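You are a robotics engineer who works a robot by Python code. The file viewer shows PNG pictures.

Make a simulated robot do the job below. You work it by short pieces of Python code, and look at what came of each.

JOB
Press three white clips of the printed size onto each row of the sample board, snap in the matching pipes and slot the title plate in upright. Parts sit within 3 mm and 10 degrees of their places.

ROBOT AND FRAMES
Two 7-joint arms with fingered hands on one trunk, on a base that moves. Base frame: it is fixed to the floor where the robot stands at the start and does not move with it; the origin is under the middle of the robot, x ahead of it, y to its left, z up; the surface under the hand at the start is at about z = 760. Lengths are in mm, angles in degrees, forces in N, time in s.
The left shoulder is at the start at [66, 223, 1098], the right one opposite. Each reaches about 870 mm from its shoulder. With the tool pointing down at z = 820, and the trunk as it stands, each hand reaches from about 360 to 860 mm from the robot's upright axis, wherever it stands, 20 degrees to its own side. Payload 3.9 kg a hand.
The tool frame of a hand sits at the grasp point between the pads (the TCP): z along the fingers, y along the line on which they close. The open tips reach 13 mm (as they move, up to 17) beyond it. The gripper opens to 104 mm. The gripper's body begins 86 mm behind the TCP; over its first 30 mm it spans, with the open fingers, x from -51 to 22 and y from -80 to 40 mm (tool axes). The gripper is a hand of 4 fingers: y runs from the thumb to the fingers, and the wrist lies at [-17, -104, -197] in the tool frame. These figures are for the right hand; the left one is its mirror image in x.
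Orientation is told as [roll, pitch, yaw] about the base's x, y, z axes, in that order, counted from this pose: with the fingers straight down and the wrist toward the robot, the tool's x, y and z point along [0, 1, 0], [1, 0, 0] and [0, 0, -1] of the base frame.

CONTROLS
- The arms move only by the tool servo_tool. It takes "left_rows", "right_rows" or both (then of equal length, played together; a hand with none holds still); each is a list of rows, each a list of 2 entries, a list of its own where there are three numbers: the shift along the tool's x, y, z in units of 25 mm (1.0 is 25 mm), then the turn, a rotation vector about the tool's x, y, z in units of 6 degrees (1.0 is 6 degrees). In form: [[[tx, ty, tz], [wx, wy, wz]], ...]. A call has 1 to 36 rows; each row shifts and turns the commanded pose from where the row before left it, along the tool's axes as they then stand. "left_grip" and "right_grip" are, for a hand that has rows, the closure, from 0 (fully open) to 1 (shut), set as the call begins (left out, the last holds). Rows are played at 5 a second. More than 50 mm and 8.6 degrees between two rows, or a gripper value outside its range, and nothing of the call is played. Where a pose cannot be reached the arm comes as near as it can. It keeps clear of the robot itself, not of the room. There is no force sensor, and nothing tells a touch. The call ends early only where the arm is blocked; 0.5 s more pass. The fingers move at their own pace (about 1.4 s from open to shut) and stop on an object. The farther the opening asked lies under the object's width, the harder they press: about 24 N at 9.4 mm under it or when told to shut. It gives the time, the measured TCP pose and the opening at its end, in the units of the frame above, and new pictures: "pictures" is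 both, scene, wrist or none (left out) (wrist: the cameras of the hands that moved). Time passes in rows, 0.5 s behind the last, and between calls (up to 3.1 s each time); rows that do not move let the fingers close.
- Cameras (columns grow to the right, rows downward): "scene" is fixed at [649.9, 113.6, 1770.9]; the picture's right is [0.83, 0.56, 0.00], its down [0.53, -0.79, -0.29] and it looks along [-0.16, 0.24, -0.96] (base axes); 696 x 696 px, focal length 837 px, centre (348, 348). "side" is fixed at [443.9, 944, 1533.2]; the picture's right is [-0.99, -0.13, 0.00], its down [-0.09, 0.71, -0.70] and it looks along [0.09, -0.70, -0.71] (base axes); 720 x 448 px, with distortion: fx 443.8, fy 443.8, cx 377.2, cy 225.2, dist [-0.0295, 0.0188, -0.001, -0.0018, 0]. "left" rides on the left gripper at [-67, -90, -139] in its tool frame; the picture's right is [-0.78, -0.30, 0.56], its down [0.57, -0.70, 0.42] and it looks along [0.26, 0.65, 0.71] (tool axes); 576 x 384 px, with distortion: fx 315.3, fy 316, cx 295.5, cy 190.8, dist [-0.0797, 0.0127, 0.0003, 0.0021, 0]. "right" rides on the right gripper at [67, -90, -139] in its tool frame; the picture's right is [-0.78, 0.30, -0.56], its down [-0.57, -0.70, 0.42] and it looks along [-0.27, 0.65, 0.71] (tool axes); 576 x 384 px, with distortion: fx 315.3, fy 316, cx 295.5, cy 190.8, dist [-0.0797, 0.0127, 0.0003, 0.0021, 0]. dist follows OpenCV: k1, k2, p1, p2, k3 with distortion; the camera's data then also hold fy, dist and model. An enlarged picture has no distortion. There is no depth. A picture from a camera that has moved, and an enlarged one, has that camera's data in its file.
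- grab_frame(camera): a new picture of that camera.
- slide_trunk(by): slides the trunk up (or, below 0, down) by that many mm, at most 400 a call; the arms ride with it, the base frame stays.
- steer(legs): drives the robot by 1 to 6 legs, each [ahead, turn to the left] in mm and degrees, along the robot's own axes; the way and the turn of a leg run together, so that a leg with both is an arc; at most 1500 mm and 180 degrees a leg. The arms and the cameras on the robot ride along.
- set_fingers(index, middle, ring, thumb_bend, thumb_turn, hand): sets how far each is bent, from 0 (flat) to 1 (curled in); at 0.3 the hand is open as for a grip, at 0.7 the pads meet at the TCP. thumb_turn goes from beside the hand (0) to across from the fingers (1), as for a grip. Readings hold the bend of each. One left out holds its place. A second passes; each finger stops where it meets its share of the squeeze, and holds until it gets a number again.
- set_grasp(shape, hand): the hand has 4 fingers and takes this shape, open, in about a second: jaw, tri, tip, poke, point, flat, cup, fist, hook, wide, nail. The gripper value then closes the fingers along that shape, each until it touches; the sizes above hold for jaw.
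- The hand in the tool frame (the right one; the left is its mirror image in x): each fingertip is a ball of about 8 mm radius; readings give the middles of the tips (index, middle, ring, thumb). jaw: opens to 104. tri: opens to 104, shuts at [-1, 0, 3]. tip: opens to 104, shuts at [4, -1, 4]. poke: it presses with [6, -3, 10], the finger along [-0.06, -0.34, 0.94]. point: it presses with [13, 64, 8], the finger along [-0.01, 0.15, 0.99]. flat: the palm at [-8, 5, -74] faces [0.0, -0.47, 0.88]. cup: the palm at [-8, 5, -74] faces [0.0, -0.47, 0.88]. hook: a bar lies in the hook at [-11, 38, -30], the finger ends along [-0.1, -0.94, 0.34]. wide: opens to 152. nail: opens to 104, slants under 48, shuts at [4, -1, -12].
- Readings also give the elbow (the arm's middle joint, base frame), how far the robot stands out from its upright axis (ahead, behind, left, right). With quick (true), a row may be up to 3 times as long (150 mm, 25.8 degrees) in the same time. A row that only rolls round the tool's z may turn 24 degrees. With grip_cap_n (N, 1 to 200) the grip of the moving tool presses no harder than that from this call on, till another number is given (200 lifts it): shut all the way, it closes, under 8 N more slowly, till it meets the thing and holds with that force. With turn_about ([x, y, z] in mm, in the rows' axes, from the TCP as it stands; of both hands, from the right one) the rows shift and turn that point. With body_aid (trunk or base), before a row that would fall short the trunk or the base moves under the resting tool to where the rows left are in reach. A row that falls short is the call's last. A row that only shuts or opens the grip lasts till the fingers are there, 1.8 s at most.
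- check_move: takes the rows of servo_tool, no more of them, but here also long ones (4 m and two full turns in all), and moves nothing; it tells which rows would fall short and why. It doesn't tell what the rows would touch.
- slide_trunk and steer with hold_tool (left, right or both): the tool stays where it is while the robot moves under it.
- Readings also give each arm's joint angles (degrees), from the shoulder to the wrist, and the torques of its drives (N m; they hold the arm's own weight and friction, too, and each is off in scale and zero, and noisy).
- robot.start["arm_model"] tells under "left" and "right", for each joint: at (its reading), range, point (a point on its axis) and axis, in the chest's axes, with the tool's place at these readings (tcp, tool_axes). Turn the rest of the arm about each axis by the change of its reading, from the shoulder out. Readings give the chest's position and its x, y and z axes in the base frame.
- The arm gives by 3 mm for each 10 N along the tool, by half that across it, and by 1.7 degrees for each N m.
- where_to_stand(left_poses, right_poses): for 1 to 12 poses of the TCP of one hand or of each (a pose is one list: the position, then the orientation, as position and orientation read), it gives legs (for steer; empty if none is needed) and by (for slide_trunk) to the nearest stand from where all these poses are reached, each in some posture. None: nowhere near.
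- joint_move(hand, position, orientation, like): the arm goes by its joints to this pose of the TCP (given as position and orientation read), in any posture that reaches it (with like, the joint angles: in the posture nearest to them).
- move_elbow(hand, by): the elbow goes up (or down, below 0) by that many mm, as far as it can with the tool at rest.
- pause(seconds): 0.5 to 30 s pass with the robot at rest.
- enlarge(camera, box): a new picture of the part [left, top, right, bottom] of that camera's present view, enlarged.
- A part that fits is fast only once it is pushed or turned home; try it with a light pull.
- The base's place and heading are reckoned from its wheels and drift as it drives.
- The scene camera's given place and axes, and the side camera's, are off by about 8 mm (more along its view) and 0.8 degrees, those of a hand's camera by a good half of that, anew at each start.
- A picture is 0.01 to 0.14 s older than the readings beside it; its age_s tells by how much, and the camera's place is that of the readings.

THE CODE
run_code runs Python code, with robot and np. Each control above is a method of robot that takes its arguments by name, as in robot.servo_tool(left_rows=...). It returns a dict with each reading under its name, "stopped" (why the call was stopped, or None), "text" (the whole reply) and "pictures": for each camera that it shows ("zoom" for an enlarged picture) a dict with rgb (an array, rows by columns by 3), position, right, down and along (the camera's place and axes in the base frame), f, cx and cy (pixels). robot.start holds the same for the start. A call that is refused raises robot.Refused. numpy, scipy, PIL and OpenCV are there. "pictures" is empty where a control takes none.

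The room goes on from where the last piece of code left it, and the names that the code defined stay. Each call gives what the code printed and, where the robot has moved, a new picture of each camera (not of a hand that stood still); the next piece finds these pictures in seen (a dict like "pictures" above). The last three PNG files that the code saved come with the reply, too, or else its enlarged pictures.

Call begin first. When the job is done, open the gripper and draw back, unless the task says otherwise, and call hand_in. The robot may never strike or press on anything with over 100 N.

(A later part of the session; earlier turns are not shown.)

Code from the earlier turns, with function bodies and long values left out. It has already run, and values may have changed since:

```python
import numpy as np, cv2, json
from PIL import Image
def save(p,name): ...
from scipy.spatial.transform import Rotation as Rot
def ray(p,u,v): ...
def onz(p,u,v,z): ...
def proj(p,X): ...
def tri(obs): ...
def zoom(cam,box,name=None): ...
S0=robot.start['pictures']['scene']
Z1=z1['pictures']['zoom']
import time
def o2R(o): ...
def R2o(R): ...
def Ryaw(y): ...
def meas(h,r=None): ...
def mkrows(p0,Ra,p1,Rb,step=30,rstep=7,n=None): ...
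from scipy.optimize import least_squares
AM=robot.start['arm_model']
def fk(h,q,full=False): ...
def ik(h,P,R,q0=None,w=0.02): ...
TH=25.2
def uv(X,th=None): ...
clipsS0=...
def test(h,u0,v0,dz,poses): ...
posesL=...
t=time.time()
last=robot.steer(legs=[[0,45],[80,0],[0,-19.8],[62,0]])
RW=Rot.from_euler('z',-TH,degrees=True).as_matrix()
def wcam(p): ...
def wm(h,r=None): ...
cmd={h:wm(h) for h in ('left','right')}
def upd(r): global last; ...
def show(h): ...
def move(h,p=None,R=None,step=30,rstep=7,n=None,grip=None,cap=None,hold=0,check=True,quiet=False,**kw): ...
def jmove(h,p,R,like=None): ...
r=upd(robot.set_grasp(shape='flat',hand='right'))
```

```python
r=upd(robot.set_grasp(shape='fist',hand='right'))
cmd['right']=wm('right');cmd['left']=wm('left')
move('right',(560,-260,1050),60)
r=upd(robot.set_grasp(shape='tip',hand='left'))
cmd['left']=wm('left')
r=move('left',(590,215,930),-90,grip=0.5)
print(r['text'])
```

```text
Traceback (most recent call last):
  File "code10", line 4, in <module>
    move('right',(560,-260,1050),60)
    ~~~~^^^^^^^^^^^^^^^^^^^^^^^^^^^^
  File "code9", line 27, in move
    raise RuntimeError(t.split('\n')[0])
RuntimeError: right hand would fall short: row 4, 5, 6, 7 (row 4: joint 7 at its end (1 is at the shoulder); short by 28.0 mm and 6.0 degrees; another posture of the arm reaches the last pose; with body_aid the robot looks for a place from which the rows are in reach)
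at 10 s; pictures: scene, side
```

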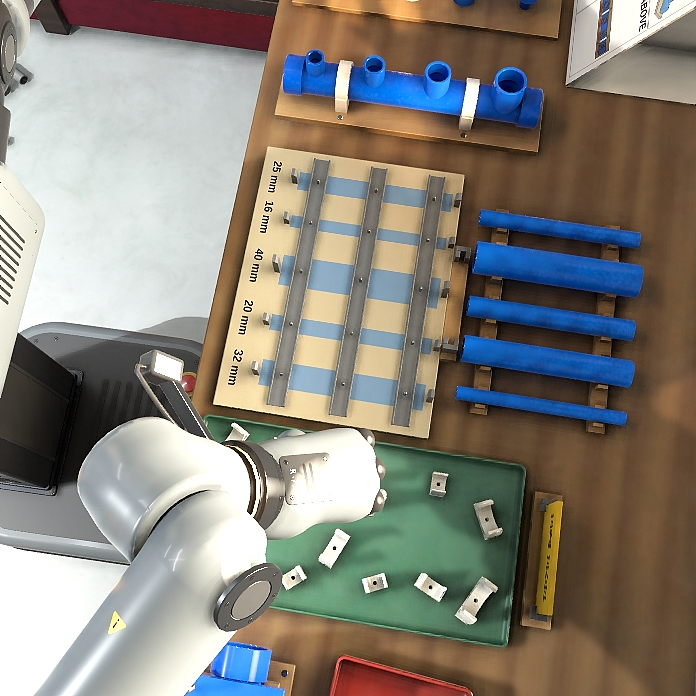

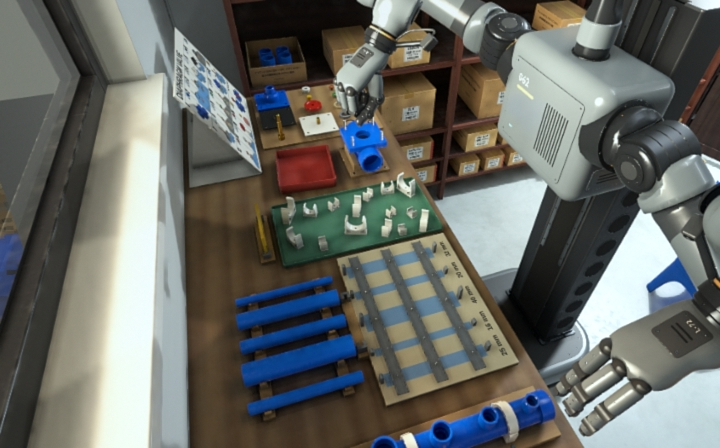

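```python
def chest():
    c=RW@np.array(last['chest position'],float);A=RW@np.array(last['chest axes'],float).T
    return c,A
def ikw(h,p,R,q0=None,w=0.02):
    c,A=chest();R=Ryaw(R) if np.isscalar(R) else R
    return ik(h,A.T@(np.array(p,float)-c),A.T@R,q0,w)
def fkw(h,q):
    c,A=chest();P,R,pts=fk(h,q,True);return A@P+c,A@R,pts@A.T+c
def sols(h,p,R,n=14,seed=0):
    rng=np.random.default_rng(seed);rg=np.array(AM[h]['range']);out=[]
    for i in range(n):
        q,e=ikw(h,p,R,rng.uniform(rg[:,0]*0.8,rg[:,1]*0.8))
        if e<1: out.append(q)
    for q in sorted(out,key=lambda q:(q[5]>0,q[2])):
        print(q.round().astype(int),'elbow',fkw(h,q)[2][3].round(),'margin',np.minimum(q-rg[:,0],rg[:,1]-q).min().round())
    return out
print(chest())
sols('right',(560,-260,1050),60);print();sols('left',(590,215,800),-90);
```

```text
(array([ 135.32,   33.91, 1097.1 ]), array([[ 1.  , -0.04,  0.  ],
       [ 0.04,  1.  ,  0.  ],
       [ 0.  , -0.  ,  1.  ]]))
[  18   55   30  129  101 -112  -10] elbow [ 322. -422.  963.] margin 3.0
[  1  77  35 128 114 -91 -16] elbow [ 252. -471. 1050.] margin 16.0
[ 132   -7  117  111  -90 -112 -125] elbow [ 436.  -28. 1270.] margin 3.0
[ 137   -4  122  110  -94 -107 -125] elbow [ 423.  -34. 1293.] margin 8.0
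[ 63 126 -63 115 -34  63 121] elbow [ 188. -442. 1231.] margin 21.0
[ 25 144 -39 118  -5  56  99] elbow [ 183. -374. 1317.] margin 3.0
[  1  82  25 107 -66  88 143] elbow [ 252. -473. 1070.] margin 27.0
[  0  82  26 107 -66  88 143] elbow [ 251. -474. 1072.] margin 27.0
[ -1  84  26 107 -65  87 142] elbow [ 247. -474. 1078.] margin 28.0
[-13  91  32 107 -58  80 139] elbow [ 229. -476. 1112.] margin 33.0

[ 20  56 -23 120  90 -79 -47] elbow [301. 490. 951.] margin 24.0
[ 15  39 -12 119  78 -94 -48] elbow [293. 436. 885.] margin 21.0
[ 71  80 -95 103 -46  46  97] elbow [ 355.  510. 1132.] margin 41.0
[ 70  80 -94 103 -46  46  97] elbow [ 354.  511. 1129.] margin 41.0
[ 54  78 -73 102 -56  52 104] elbow [ 343.  517. 1091.] margin 42.0
[ 30  66 -38  99 -76  69 111] elbow [ 320.  507. 1000.] margin 45.0
[ 24  58 -27  98 -85  77 113] elbow [313. 491. 961.] margin 38.0
[ 21  52 -21  98 -90  82 113] elbow [309. 477. 937.] margin 33.0
[  15   16    8   99 -124  112  104] elbow [303. 343. 838.] margin 3.0
at 10 s; pictures: none, as the robot has not moved
```

```python
move('right',(600,-400,1080),-20)
r=upd(robot.set_grasp(shape='tip',hand='left'))
cmd['left']=wm('left')
r=move('left',(590,215,930),-90,grip=0.5)
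print(r['text'])
```

```text
right t 13.1 pos [ 601.  -397.2 1079.3] ori [ -0.2  -0.2 -20. ] meas-cmd [ 1.   2.8 -0.7] [-0.3 -0.1 -0. ] w 0.0 q [71, 130, -61, 111, -78, 64, -153]
left t 17.5 pos [587.4 216.3 931.4] ori [ -0.2   0.2 -89.9] meas-cmd [-2.6  1.3  1.4] [0.2 0.2 0.1] w 51.7 q [30, 60, -12, 124, 102, -89, -36]
time: 17.5
left_position: [439.4, 445.8, 931.4]
left_orientation: [-0.2, 0.2, -64.7]
left_gripper_width: 51.7
left_shape: tip
left_bend: [0.5, 0.93, 0.95, 0.5, 1.0]
left_fingertips: [[-10.8, 33.1, 3.7], [11.1, -3.4, -47.1], [30.2, -7.9, -53.9], [-0.2, -35.2, 3.0]]
left_joint angles: [30.1, 60.0, -12.4, 123.9, 102.5, -89.4, -35.5]
left_joint torques: [9.68, 5.32, 11.33, 2.39, -0.29, 0.64, 0.15]
left_elbow: [93.3, 592.0, 993.8]
right_position: [712.6, -104.6, 1077.9]
right_orientation: [-0.2, -0.2, 5.2]
right_gripper_width: 0.0
right_shape: fist
right_bend: [0.99, 1.0, 1.0, 0.85, 0.83]
right_fingertips: [[8.7, -5.2, -55.8], [-10.9, -6.6, -55.6], [-29.7, -10.6, -62.1], [21.6, 16.5, -18.7]]
right_joint angles: [73.2, 130.1, -62.7, 110.7, -78.7, 64.6, -152.7]
right_joint torques: [4.9, 5.56, 9.29, -3.33, 0.46, -0.61, -0.3]
right_elbow: [334.4, -328.2, 1229.4]
left joints allow a turn about the tool's z of: [160.0, -100.0]
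trunk travel left (down, up): [-550.0, 390.0]
robot x, y, heading: [110.3, 86.9, 27.2]
stands out: [527.0, 244.0, 537.0, 553.0]
chest position: [107.6, 88.4, 1097.1]
chest axes: [[0.8886, 0.4588, 0.0003], [-0.4588, 0.8886, -0.0004], [-0.0005, 0.0002, 1.0]]
at 17 s; pictures: scene, right, left, side
```

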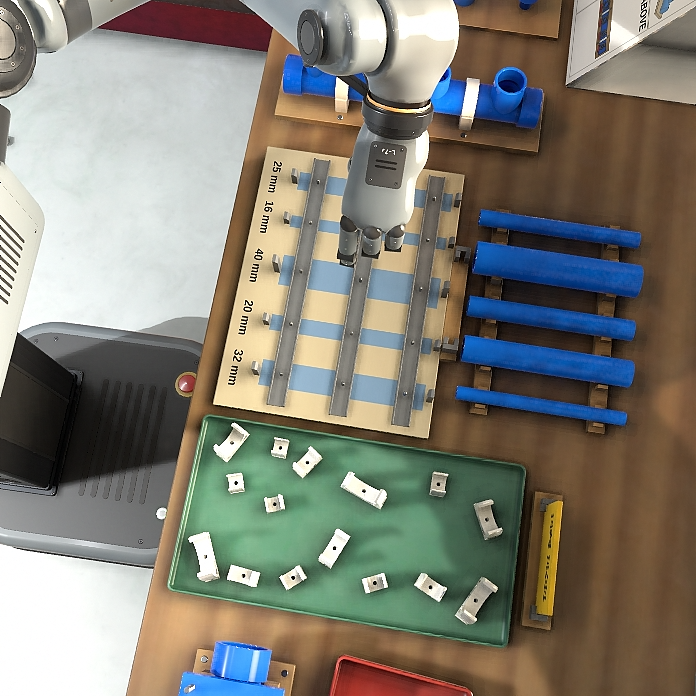

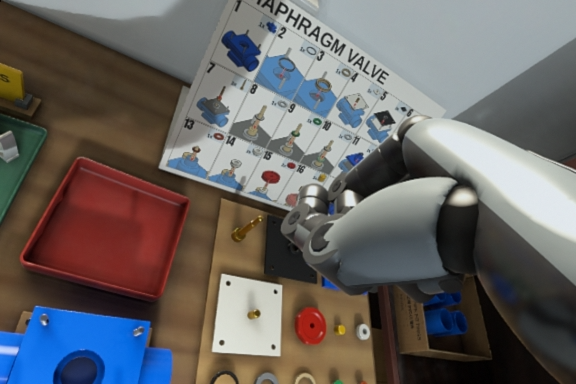

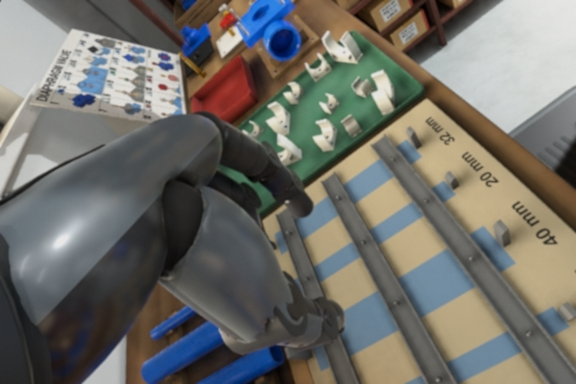

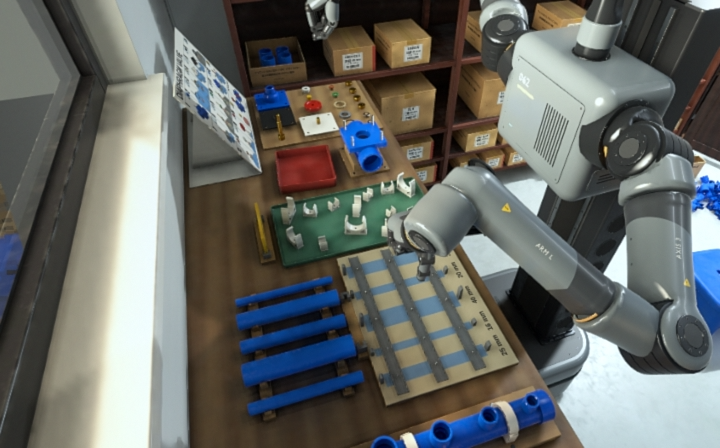

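```python
def mosaic(cam,box=None,s=3):
    W,H={'left':(576,384),'right':(576,384),'scene':(696,696),'side':(720,448)}[cam]
    if box is None: box=[0,0,W,H]
    tw,th=W/s,H/s
    nx=int(np.ceil((box[2]-box[0])/(tw*0.94)));ny=int(np.ceil((box[3]-box[1])/(th*0.94)))
    xs=np.linspace(box[0],box[2]-tw,nx) if nx>1 else [(box[0]+box[2]-tw)/2]
    ys=np.linspace(box[1],box[3]-th,ny) if ny>1 else [(box[1]+box[3]-th)/2]
    tiles=[]
    for y in ys:
        for x in xs:
            x0=int(round(np.clip(x,0,W-tw)));y0=int(round(np.clip(y,0,H-th)))
            tiles.append(zoom(cam,[x0,y0,x0+tw,y0+th]))
    f=np.median([t['f'] for t in tiles])
    ext=np.array([[(-t['cx'])/t['f'],(-t['cy'])/t['f'],(t['rgb'].shape[1]-1-t['cx'])/t['f'],(t['rgb'].shape[0]-1-t['cy'])/t['f']] for t in tiles])
    cx=-ext[:,0].min()*f;cy=-ext[:,1].min()*f
    Wo=int(ext[:,2].max()*f+cx)+1;Ho=int(ext[:,3].max()*f+cy)+1
    acc=np.zeros((Ho,Wo,3),np.float32);wt=np.zeros((Ho,Wo),np.float32)
    for t in tiles:
        k=f/t['f'];M=np.array([[k,0,cx-k*t['cx']],[0,k,cy-k*t['cy']]])
        h,w=t['rgb'].shape[:2]
        w0=np.minimum.outer(np.minimum(np.arange(h)+1,h-np.arange(h)),np.minimum(np.arange(w)+1,w-np.arange(w))).astype(np.float32).clip(0,20)**2
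        ww=cv2.warpAffine(w0,M,(Wo,Ho));acc+=cv2.warpAffine(t['rgb'].astype(np.float32),M,(Wo,Ho),borderMode=cv2.BORDER_REPLICATE)*ww[...,None];wt+=ww
    out={k:tiles[0][k] for k in ('position','right','down','along')}
    out.update(f=float(f),cx=float(cx),cy=float(cy),rgb=(acc/np.maximum(wt,1e-6)[...,None]).clip(0,255).astype(np.uint8),cam=cam)
    out['tiles']=[{k:v for k,v in t.items() if k!='rgb'} for t in tiles]
    return out
t=time.time();m=mosaic('left',[230,60,576,384],3);print(time.time()-t,m['rgb'].shape)
for t in m['tiles']: print(t)
save(m,'a.png')
```

```text
8.366181135177612 (981, 1046, 3)
{'position': array([ 341.4,  498.5, 1070.3]), 'right': array([-0.83, -0.06, -0.55]), 'down': array([ 0.22,  0.88, -0.42]), 'along': array([ 0.51, -0.47, -0.72]), 'f': 923.9, 'cx': 196.1, 'cy': 392.2, 'age_s': 0.026}
{'position': array([ 341.4,  498.5, 1070.3]), 'right': array([-0.83, -0.06, -0.55]), 'down': array([ 0.22,  0.88, -0.42]), 'along': array([ 0.51, -0.47, -0.72]), 'f': 858.4, 'cx': -242.2, 'cy': 386.7, 'age_s': 0.026}
{'position': array([ 341.4,  498.5, 1070.3]), 'right': array([-0.83, -0.06, -0.55]), 'down': array([ 0.22,  0.88, -0.42]), 'along': array([ 0.51, -0.47, -0.72]), 'f': 931.0, 'cx': 195.9, 'cy': 97.9, 'age_s': 0.026}
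{'position': array([ 341.4,  498.5, 1070.3]), 'right': array([-0.83, -0.06, -0.55]), 'down': array([ 0.22,  0.88, -0.42]), 'along': array([ 0.51, -0.47, -0.72]), 'f': 866.2, 'cx': -244.7, 'cy': 100.5, 'age_s': 0.026}
{'position': array([ 341.4,  498.5, 1070.3]), 'right': array([-0.83, -0.06, -0.55]), 'down': array([ 0.22,  0.88, -0.42]), 'along': array([ 0.51, -0.47, -0.72]), 'f': 894.1, 'cx': 198.3, 'cy': -185.2, 'age_s': 0.026}
{'position': array([ 341.4,  498.5, 1070.3]), 'right': array([-0.83, -0.06, -0.55]), 'down': array([ 0.22,  0.88, -0.42]), 'along': array([ 0.51, -0.47, -0.72]), 'f': 840.3, 'cx': -236.4, 'cy': -174.8, 'age_s': 0.026}
at 17 s; pictures: a.png
```

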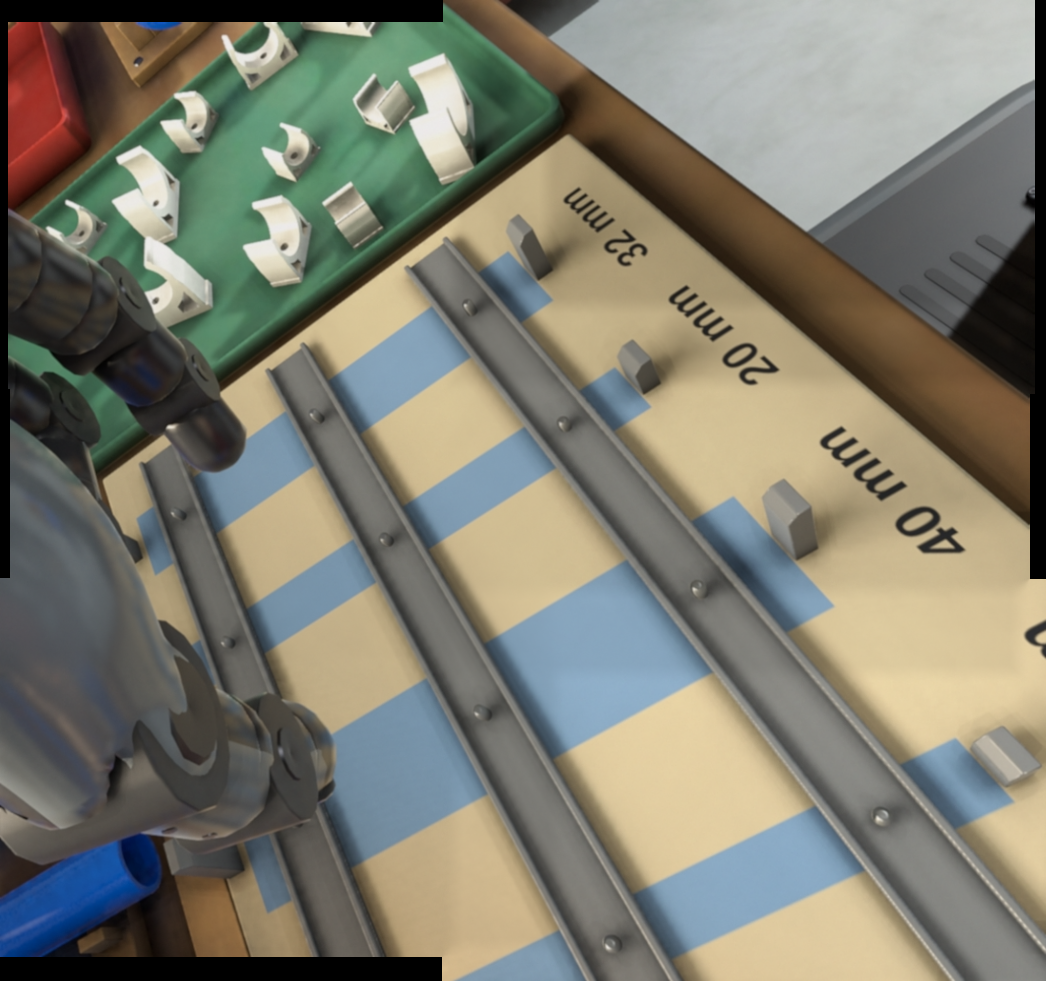

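```python
zoom('left',[470,290,566,354],'a.png');zoom('left',[290,75,386,139],'b.png');zoom('side',[325,205,385,245],'c.png')
```

```text
at 17 s; pictures: a.png, b.png, c.png
```

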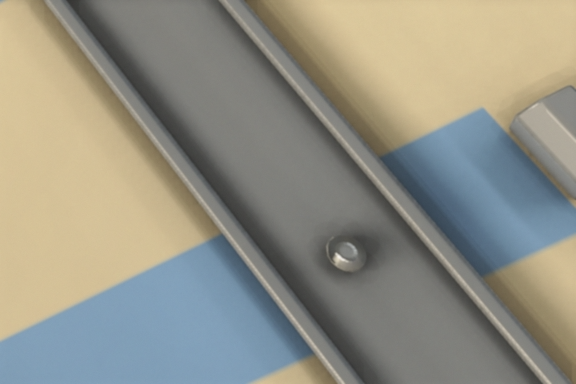

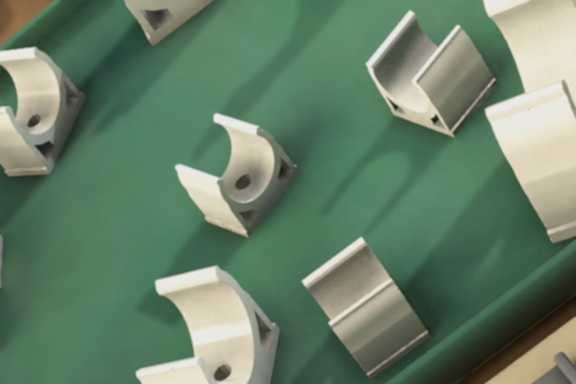

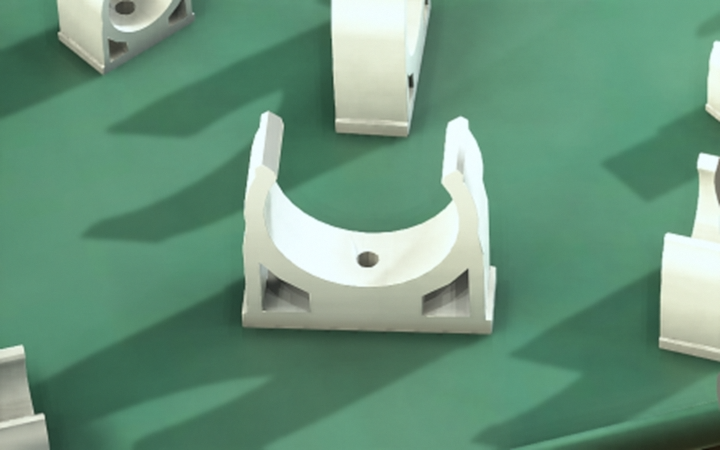

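```python
CAL=[]
def snap(cam='left',box=[230,60,576,384],s=3):
    m=wcam(mosaic(cam,box,s))
    if cam in ('left','right'):
        m['tcp']=wm(cam);m['cmd']=(cmd[cam][0].copy(),cmd[cam][1].copy());m['q']=np.array(last[cam+'_joint angles'])
    return m
CAL.append(snap())
for p,R in [((600,320,900),-90),((690,300,930),-90),((700,170,900),-90),((600,130,880),-90),((600,260,960),-45),((560,330,940),0),((640,200,940),-130)]:
    try:
        move('left',p,R,hold=2)
        CAL.append(snap())
    except RuntimeError as e: print(p,R,e)
def sheet(ims,name,cols=3,w=520):
    ims=[cv2.resize(i,(w,int(i.shape[0]*w/i.shape[1])),interpolation=cv2.INTER_AREA) for i in ims]
    h=max(i.shape[0] for i in ims);rows=int(np.ceil(len(ims)/cols))
    o=np.zeros((rows*h,cols*w,3),np.uint8)
    for k,i in enumerate(ims): o[(k//cols)*h:(k//cols)*h+i.shape[0],(k%cols)*w:(k%cols+1)*w]=i
    Image.fromarray(o).save(name)
sheet([c['rgb'] for c in CAL],'a.png',4,390)
```

```text
left t 18.8 pos [598.9 320.9 901.4] ori [ -0.2   0.2 -89.9] meas-cmd [-1.1  0.9  1.4] [0.2 0.2 0.1] w 51.7 q [20, 65, -4, 114, 106, -93, -53]
left t 20.2 pos [688.1 301.3 931.2] ori [ -0.2   0.2 -89.8] meas-cmd [-1.9  1.3  1.2] [0.2 0.2 0.2] w 51.7 q [43, 56, -16, 94, 101, -98, -54]
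left t 21.8 pos [698.7 172.1 900.4] ori [ -0.2   0.2 -89.9] meas-cmd [-1.3  2.1  0.4] [0.2 0.2 0.1] w 51.7 q [47, 44, -26, 98, 92, -90, -43]
left t 23.4 pos [597.6 131.7 880.6] ori [ -0.1   0.2 -89.8] meas-cmd [-2.4  1.7  0.6] [0.2 0.1 0.2] w 51.7 q [35, 49, -27, 123, 88, -84, -30]
left t 25.4 pos [601.  261.4 960.6] ori [ -0.1   0.  -45.1] meas-cmd [1.  1.4 0.6] [-0.1  0.1 -0.1] w 51.7 q [16, 66, 0, 136, 82, -81, 5]
(560, 330, 940) 0 left hand would fall short: row 5, 6, 7 (row 5: joint 4, 6 at its end (1 is at the shoulder); short by 4.0 mm and 2.0 degrees; another posture of the arm reaches the last pose; with body_aid the robot looks for a place from which the rows are in reach)
left t 28.5 pos [639.  201.7 939.6] ori [  -0.1   -0.1 -129.9] meas-cmd [-1.   1.7 -0.4] [-0.   0.1  0.1] w 51.7 q [58, 53, -35, 97, 116, -105, -73]
at 29 s; pictures: scene, left, side, a.png
```

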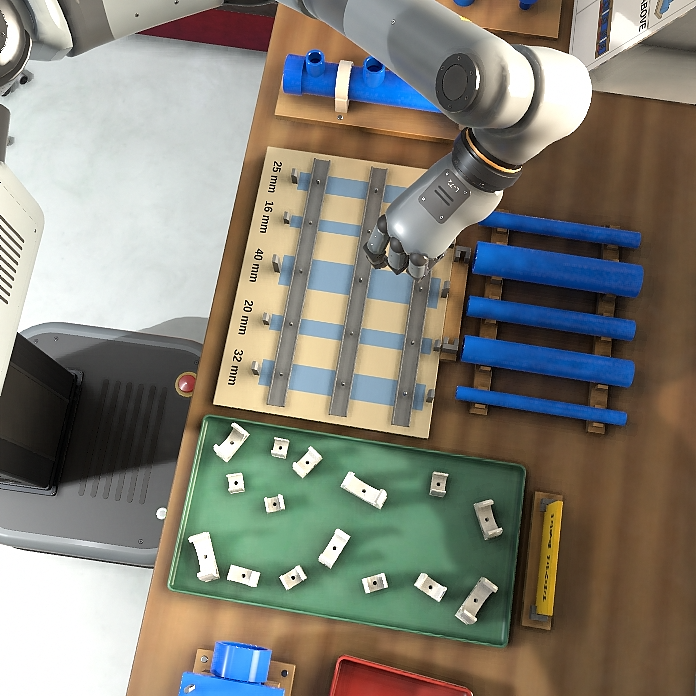

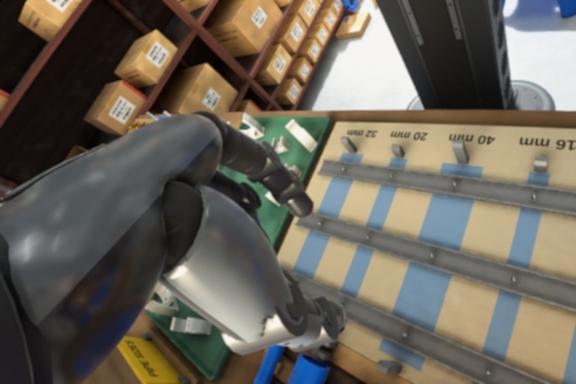

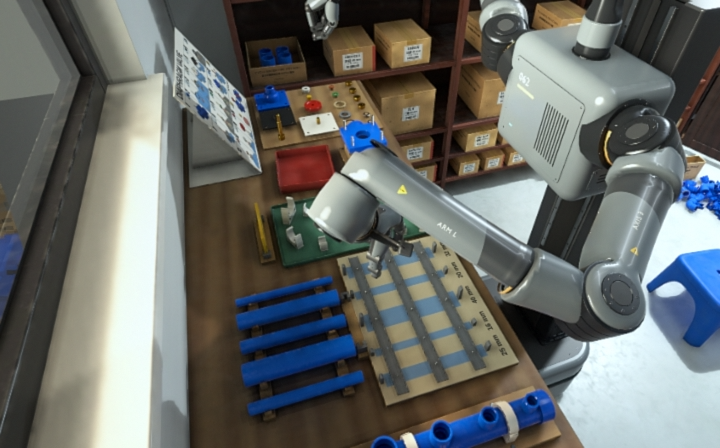

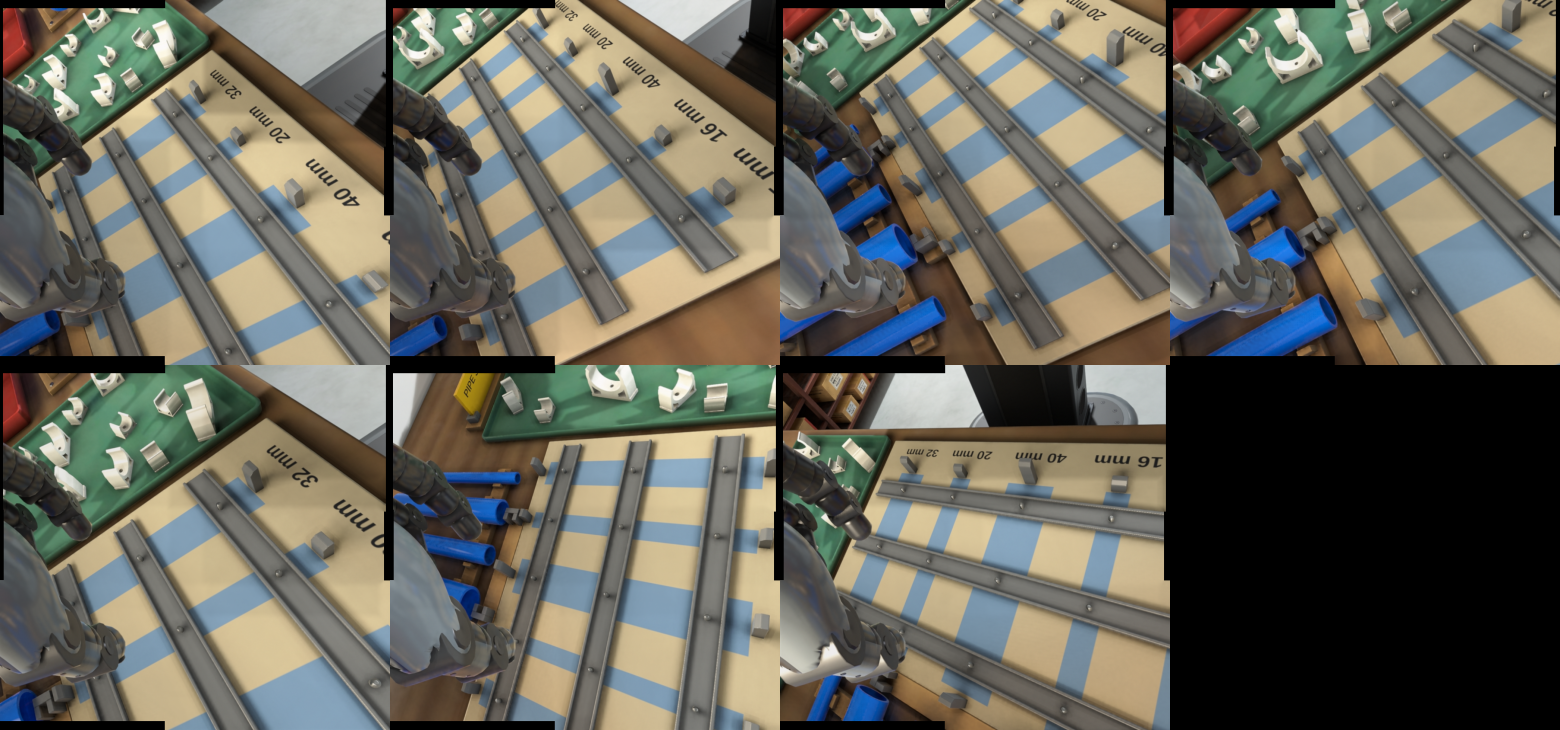

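```python
def rect(p,box,z,res=0.25):
    # top view: columns = +u, rows = -v
    us=np.arange(box[0],box[1],res);vs=np.arange(box[3],box[2],-res)
    U,V=np.meshgrid(us,vs);X=np.stack([U.ravel(),V.ravel(),np.full(U.size,z)],1)
    uvp=proj(p,X).astype(np.float32)-0.5
    return cv2.remap(p['rgb'],uvp[:,0].reshape(U.shape),uvp[:,1].reshape(U.shape),cv2.INTER_LINEAR)
SC=wcam(Z1)
ims=[rect(c,(430,730,20,400),775,0.5) for c in CAL+[SC]]
sheet(ims,'a.png',4,450)
```

```text
at 29 s; pictures: a.png
```

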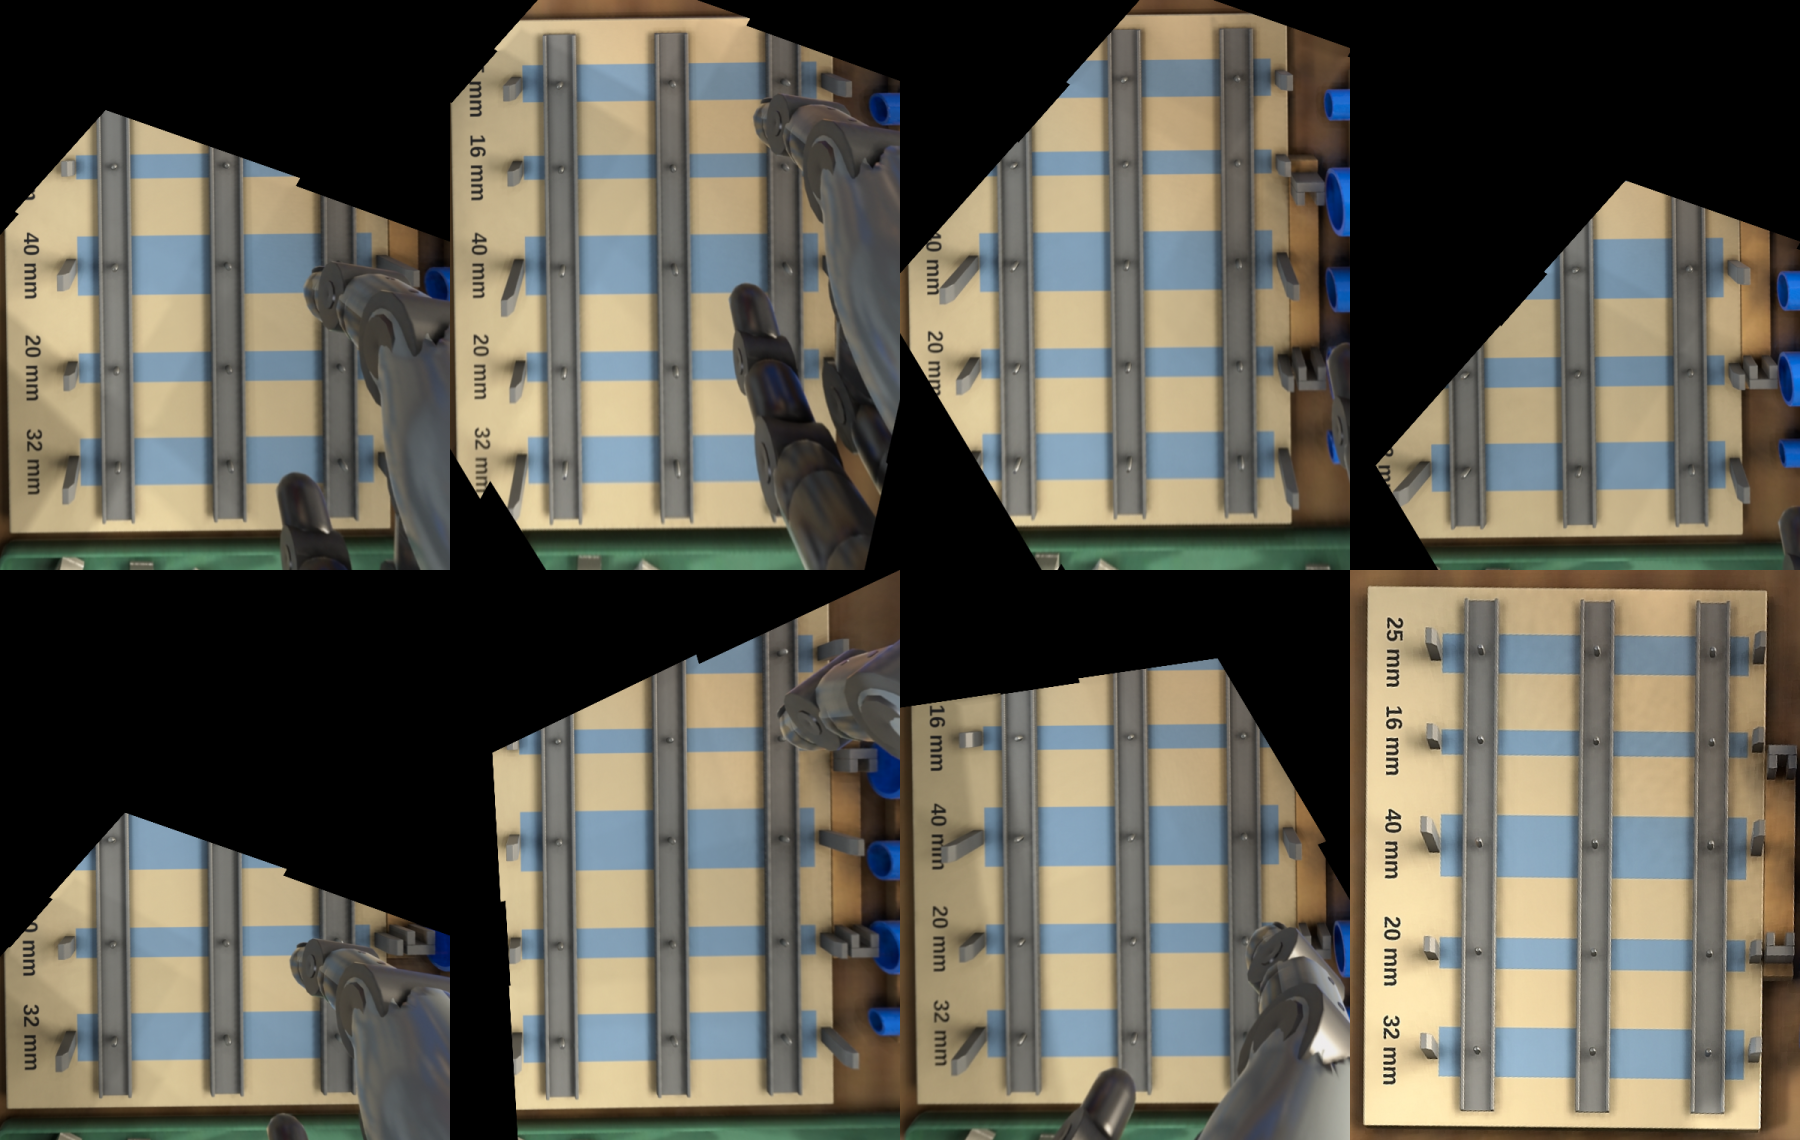

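```python
from scipy.ndimage import map_coordinates, gaussian_filter1d
SIZES=[25,16,40,20,32]
def camR(p): return np.stack([p['right'],p['down'],p['along']],1)
def withpose(p,t,R):
    q=dict(p);q['position']=np.array(t);q['right'],q['down'],q['along']=R[:,0],R[:,1],R[:,2];return q
def orth(R):
    U,_,Vt=np.linalg.svd(R);return U@Vt
def rv(d): return Rot.from_rotvec(np.radians(d)).as_matrix()
def chroma(p):
    if 'chr' not in p:
        im=cv2.GaussianBlur(p['rgb'].astype(np.float32),(0,0),0.7)
        p['chr']=(im[...,2]-im[...,0])/(im[...,2]+im[...,0]+4);p['lum']=im.mean(2)
    return p['chr'],p['lum']
# board model: x,y,z,yaw ; band centres ; half length ; rails
BM=dict(o=np.array([581.,222.,771.]),yaw=0.6,b=np.array([122.5,66.5,0,-68,-133.5]),a0=-98.,a1=98.,rw=10.3,rh=5.,ra=np.array([-75.,0,75.]))
def B2W(X,M=None):
    M=M or BM;return np.array(X,float)@rv([0,0,M['yaw']]).T+M['o']
def W2B(X,M=None):
    M=M or BM;return (np.array(X,float)-M['o'])@rv([0,0,M['yaw']])
def samples(M,camB):
    S=[] # (kind,i,sign,point,normal towards beige)
    for i,d in enumerate(SIZES):
        for s in (-1,1):
            for a in list(np.arange(-57,-17,4.))+list(np.arange(19,59,4.))+[-95,-92,92,95]:
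                S.append((0,i,s,[a,M['b'][i]+s*d/2,0],[0,s,0]))
            for b in np.arange(-d/2+2,d/2-1.9,2.):
                if abs(b)>5.5: S.append((1,i,s,[M['a1'] if s>0 else M['a0'],M['b'][i]+b,0],[s,0,0]))
    for j in range(3):
        for s in (-1,1):
            a=M['ra'][j]+s*M['rw'];near=(camB[0]-a)*s>0
            for b in np.arange(-162,152,4.):
                if np.all(np.abs(b-M['b'])>np.array(SIZES)/2+5):
                    S.append((2 if near else 3,j,s,[a,b,0 if near else M['rh']],[s,0,0]))
    return S
def edges(p,M=None,w=4.,src=None):
    M=M or BM;C,L=chroma(src if src is not None else p);S=samples(M,W2B(p['position'],M));out=[]
    ts=np.arange(-w-1,w+1.01,0.1)
    P=np.array([s[3] for s in S],float);N=np.array([s[4] for s in S],float)
    X=B2W((P[:,None]+ts[None,:,None]*N[:,None]).reshape(-1,3),M)
    dep=((X-p['position'])@p['along']).reshape(len(S),-1)
    px=proj(p,X).reshape(len(S),-1,2)
    c=map_coordinates(C,[px[...,1]-.5,px[...,0]-.5],order=1,cval=np.nan);l=map_coordinates(L,[px[...,1]-.5,px[...,0]-.5],order=1,cval=0)
    for k,s in enumerate(S):
        if np.isnan(c[k]).any() or l[k].min()<12 or dep[k].min()<50: continue
        g=-np.gradient(gaussian_filter1d(c[k],2.5));i=10+np.argmax(g[10:-10])
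        lo=c[k,i-10:i-6].mean();hi=c[k,i+7:i+11].mean()
        if not(-0.32<hi<-0.09) or l[k,i+9]<70: continue
        if s[0]<2 and not(lo>0.1 and lo<0.4): continue
        if s[0]>=2 and not(-0.075<lo<0.08 and lo-hi>0.08): continue
        mid=(lo+hi)/2;seg=c[k,i-7:i+8]-mid;z=np.where((seg[:-1]>0)&(seg[1:]<=0))[0]
        if len(z)!=1: continue
        ii=i-7+z[0];fr=seg[z[0]]/(seg[z[0]]-seg[z[0]+1])
        out.append((s[0],s[1],s[2],*(px[k,ii]*(1-fr)+px[k,ii+1]*fr)))
    return np.array(out).reshape(-1,5)
def eres(p,E,M=None):
    # signed distance (mm) between ray and model line
    M=M or BM;k=E[:,0].astype(int);i=E[:,1].astype(int);s=E[:,2]
    d=np.stack([(E[:,3]-p['cx'])/p['f'],(E[:,4]-p['cy'])/p['f'],np.ones(len(E))],1)@camR(p).T@rv([0,0,M['yaw']])
    o=W2B(p['position'],M);D=np.array(SIZES,float)
    P=np.zeros((len(E),3));T=np.zeros((len(E),3))
    m=k==0;P[m,1]=M['b'][i[m]]+s[m]*(D[i[m]]/2+M.get('bb',0));T[m,0]=1
    m=k==1;P[m,0]=np.where(s[m]>0,M['a1'],M['a0']);T[m,1]=1
    m=k>=2;P[m,0]=M['ra'][i[m]]+s[m]*np.where(k[m]==2,M['rw'],M.get('rw2',M['rw']));T[m,1]=1;P[k==3,2]=M['rh']
    n=np.cross(d,T);n/=np.linalg.norm(n,axis=1)[:,None]
    return ((P-o)*n).sum(1)
def regcam(p,ws=(5,2.5,1.2),prior=(3,0.5),verbose=False):
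    q=p;R_=orth(camR(p));x=np.zeros(6)
    for w in ws:
        E=edges(q,w=w,src=p)
        f=lambda x:np.r_[eres(withpose(p,p['position']+x[:3],rv(x[3:])@R_),E)/0.15,x[:3]/prior[0],x[3:]/prior[1]]
        s=least_squares(f,x,loss='soft_l1' if w>2 else 'cauchy');x=s.x
        q=withpose(p,p['position']+x[:3],rv(x[3:])@R_)
    r=eres(q,E)
    if verbose: print('reg n',np.bincount(E[:,0].astype(int),minlength=4),'mad',np.median(abs(r)).round(3),'dx',x.round(2))
    q['E']=E;return q
REG=[regcam(c,verbose=True) for c in CAL]
```

```text
reg n [161  19  57  61] mad 0.093 dx [ 0.96  2.96 -2.3  -0.8   0.12 -0.17]
reg n [169  48  73  77] mad 0.325 dx [-1.53 -0.45 -2.35 -0.01 -0.69  0.12]
reg n [181  57  81  72] mad 0.39 dx [ 0.79 -1.11 -1.95 -0.25  0.04 -0.05]
reg n [120  28  46  44] mad 0.095 dx [-0.47  3.36 -0.99 -0.35 -0.05 -0.06]
reg n [104   6  36  35] mad 0.199 dx [ 0.06 12.52 -5.22 -2.47 -0.39  0.02]
reg n [198  49  79  72] mad 0.12 dx [ 3.24  6.05 -2.33 -0.67 -0.27 -0.26]
reg n [191  43  69  62] mad 0.296 dx [-0.38  3.42 -3.57 -0.72  0.53 -0.06]
at 29 s; pictures: none, as the robot has not moved
```

```python
def packM(M): return np.r_[M['o'],M['yaw'],M['b'][[0,1,3,4]],M['a0'],M['a1'],M['rw'],M.get('rw2',M['rw']),M['rh'],M['ra'][[0,2]],M.get('bb',0)]
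def unpackM(x): return dict(o=x[:3].copy(),yaw=x[3],b=np.array([x[4],x[5],0,x[6],x[7]]),a0=x[8],a1=x[9],rw=x[10],rw2=x[11],rh=x[12],ra=np.array([x[13],0,x[14]]),bb=x[15])
HE={'left':np.zeros(6),'right':np.zeros(6)}
def corr(p,he,nz=np.zeros(6)):
    R_=orth(camR(p));t=p['position']+R_@he[:3];R_=R_@rv(he[3:])
    if 'tcp' in p:
        c=p['tcp'][0];Rn=rv(nz[3:]);return withpose(p,c+Rn@(t-c)+nz[:3],Rn@R_)
    return withpose(p,t,R_)
def bundle(views,Es,M,he):
    n=len(views);x0=np.r_[packM(M),he,np.zeros(6*n)]
    def f(x):
        M_=unpackM(x[:16]);r=[]
        for k in range(n):
            nz=x[22+6*k:28+6*k];e=eres(corr(views[k],x[16:22],nz),Es[k],M_)/0.1
            e=np.sign(e)*np.sqrt(2*(np.sqrt(1+e*e)-1))*0.5
            r+=[e,nz[:3]/0.5,nz[3:]/0.08]
        return np.concatenate(r+[x[16:19]/3,x[19:22]/0.5,[(x[12]-5)/2]])
    s=least_squares(f,x0);x=s.x
    sd=np.sqrt(np.diag(np.linalg.inv(s.jac.T@s.jac)))
    return unpackM(x[:16]),x[16:22],x[22:].reshape(n,6),sd
Es=[q['E'] for q in REG]
for it in range(3):
    BM,HE['left'],NZ,sd=bundle(CAL,Es,BM,HE['left'])
    Q=[corr(c,HE['left'],nz) for c,nz in zip(CAL,NZ)]
    Es=[edges(q,w=[2.5,1.5,1.0][it],src=c) for q,c in zip(Q,CAL)]
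    print(BM,HE['left']);print([ (len(E),np.median(abs(eres(q,E))).round(3)) for q,E in zip(Q,Es)])
print(NZ);print(sd[:22])
```

```text
{'o': array([581.87, 217.35, 771.33]), 'yaw': np.float64(0.7176910197556159), 'b': array([ 124.27,   67.03,    0.  ,  -69.55, -133.92]), 'a0': np.float64(-100.60359079697808), 'a1': np.float64(98.5361290724815), 'rw': np.float64(10.930111898882016), 'rw2': np.float64(11.048973838421611), 'rh': np.float64(3.6927052960973223), 'ra': array([-75.21,   0.  ,  75.17]), 'bb': np.float64(0.03726302300807163)} [-1.68  0.01  1.27  0.45 -0.3  -0.19]
[(333, np.float64(0.033)), (394, np.float64(0.037)), (397, np.float64(0.025)), (252, np.float64(0.035)), (194, np.float64(0.045)), (419, np.float64(0.036)), (362, np.float64(0.034))]
{'o': array([581.88, 217.32, 771.29]), 'yaw': np.float64(0.725231124432388), 'b': array([ 124.3 ,   67.04,    0.  ,  -69.56, -133.91]), 'a0': np.float64(-100.69090035471291), 'a1': np.float64(98.54425544547635), 'rw': np.float64(10.925618665999405), 'rw2': np.float64(11.039634510707252), 'rh': np.float64(3.9039157638473068), 'ra': array([-75.14,   0.  ,  75.13]), 'bb': np.float64(0.034383800859126484)} [-1.72  0.04  1.32  0.45 -0.29 -0.2 ]
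[(333, np.float64(0.031)), (390, np.float64(0.026)), (402, np.float64(0.031)), (252, np.float64(0.033)), (195, np.float64(0.043)), (420, np.float64(0.035)), (366, np.float64(0.038))]
{'o': array([581.88, 217.31, 771.24]), 'yaw': np.float64(0.7302817364438714), 'b': array([ 124.31,   67.05,    0.  ,  -69.57, -133.93]), 'a0': np.float64(-100.70673248670741), 'a1': np.float64(98.55761976447397), 'rw': np.float64(10.925594364686845), 'rw2': np.float64(11.043977090632648), 'rh': np.float64(3.8986054410282147), 'ra': array([-75.15,   0.  ,  75.14]), 'bb': np.float64(0.03736330884409265)} [-1.73  0.02  1.32  0.45 -0.29 -0.2 ]
[(332, np.float64(0.031)), (390, np.float64(0.027)), (401, np.float64(0.029)), (253, np.float64(0.034)), (195, np.float64(0.044)), (420, np.float64(0.036)), (369, np.float64(0.04))]
[[-1.07 -1.13  0.28 -0.01  0.02 -0.06]
 [ 0.8   1.02  0.19  0.06 -0.01 -0.03]
 [-0.1  -1.    0.72  0.04  0.04  0.07]
 [-0.23  1.04 -0.78  0.05 -0.03  0.02]
 [ 0.74  0.14 -0.17 -0.05 -0.07 -0.02]
 [-0.02 -0.03 -0.02 -0.04 -0.08 -0.07]
 [-0.11 -0.05 -0.22  0.04  0.07  0.08]]
[0.5  0.51 3.03 0.14 0.16 0.09 0.09 0.17 0.13 0.13 0.02 0.03 0.1  0.1  0.1  0.02 1.73 1.38 2.17 0.09 0.07 0.11]
at 29 s; pictures: none, as the robot has not moved
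```

```python
for c,q in zip(CAL,Q):
    p,R=c['tcp'];pc,Rc=c['cmd']
    print('given in tool',(R.T@(c['position']-p)).round(2),np.degrees(Rot.from_matrix(R.T@orth(camR(c))).as_rotvec()).round(2),'| true in tool',(R.T@(q['position']-p)).round(2),np.degrees(Rot.from_matrix(R.T@orth(camR(q))).as_rotvec()).round(2),'| true in cmd',(Rc.T@(q['position']-pc)).round(2))
REG=[regcam(corr(c,HE['left']),verbose=True) for c in CAL]
SCm=wcam(mosaic('scene',[160,130,660,680],3))
save(SCm,'a.png')
```

```text
given in tool [ -66.56  -90.01 -138.36] [ -36.03  -46.96 -139.76] | true in tool [ -65.79  -87.63 -138.65] [ -36.13  -47.73 -139.61] | true in cmd [ -68.06  -88.32 -140.59]
given in tool [ -67.13  -89.51 -138.15] [ -36.12  -47.04 -139.78] | true in tool [ -64.59  -89.07 -138.43] [ -36.24  -47.71 -139.65] | true in cmd [ -65.32  -89.4  -140.36]
given in tool [ -65.67  -91.44 -139.15] [ -35.87  -47.   -139.66] | true in tool [ -64.1   -88.91 -139.99] [ -36.    -47.7  -139.65] | true in cmd [ -65.85  -89.51 -141.72]
given in tool [ -66.33  -89.57 -139.66] [ -35.96  -47.04 -139.78] | true in tool [ -64.96  -89.11 -138.93] [ -36.14  -47.7  -139.69] | true in cmd [ -65.95  -90.61 -139.86]
given in tool [ -66.74  -89.85 -139.87] [ -35.81  -47.   -139.82] | true in tool [ -64.46  -88.77 -139.54] [ -36.06  -47.78 -139.65] | true in cmd [ -66.88  -89.72 -140.57]
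given in tool [ -67.33  -91.32 -138.28] [ -36.21  -46.99 -139.87] | true in tool [ -65.63  -90.24 -138.11] [ -36.39  -47.84 -139.66] | true in cmd [ -63.55  -90.63 -138.83]
given in tool [ -66.93  -88.02 -140.24] [ -36.02  -46.91 -139.75] | true in tool [ -65.2  -86.5 -140.1] [ -36.13  -47.69 -139.75] | true in cmd [ -66.98  -87.31 -139.66]
reg n [162  46  61  65] mad 0.031 dx [-1.01 -1.12  0.35  0.01  0.01 -0.06]
reg n [172  55  81  85] mad 0.027 dx [ 0.88  0.9   0.31  0.07 -0.   -0.04]
reg n [184  58  78  81] mad 0.031 dx [-0.13 -1.22  0.89  0.05  0.04  0.08]
reg n [120  38  49  45] mad 0.035 dx [-0.35  0.98 -0.79  0.03 -0.03  0.02]
reg n [103  16  39  37] mad 0.043 dx [ 0.34  0.56 -0.51 -0.12 -0.13 -0.  ]
reg n [200  58  82  80] mad 0.038 dx [-0.32  0.22 -0.24 -0.05 -0.1  -0.06]
reg n [191  44  33  99] mad 0.036 dx [-0.07 -0.09 -0.25  0.03  0.08  0.08]
at 29 s; pictures: a.png
```

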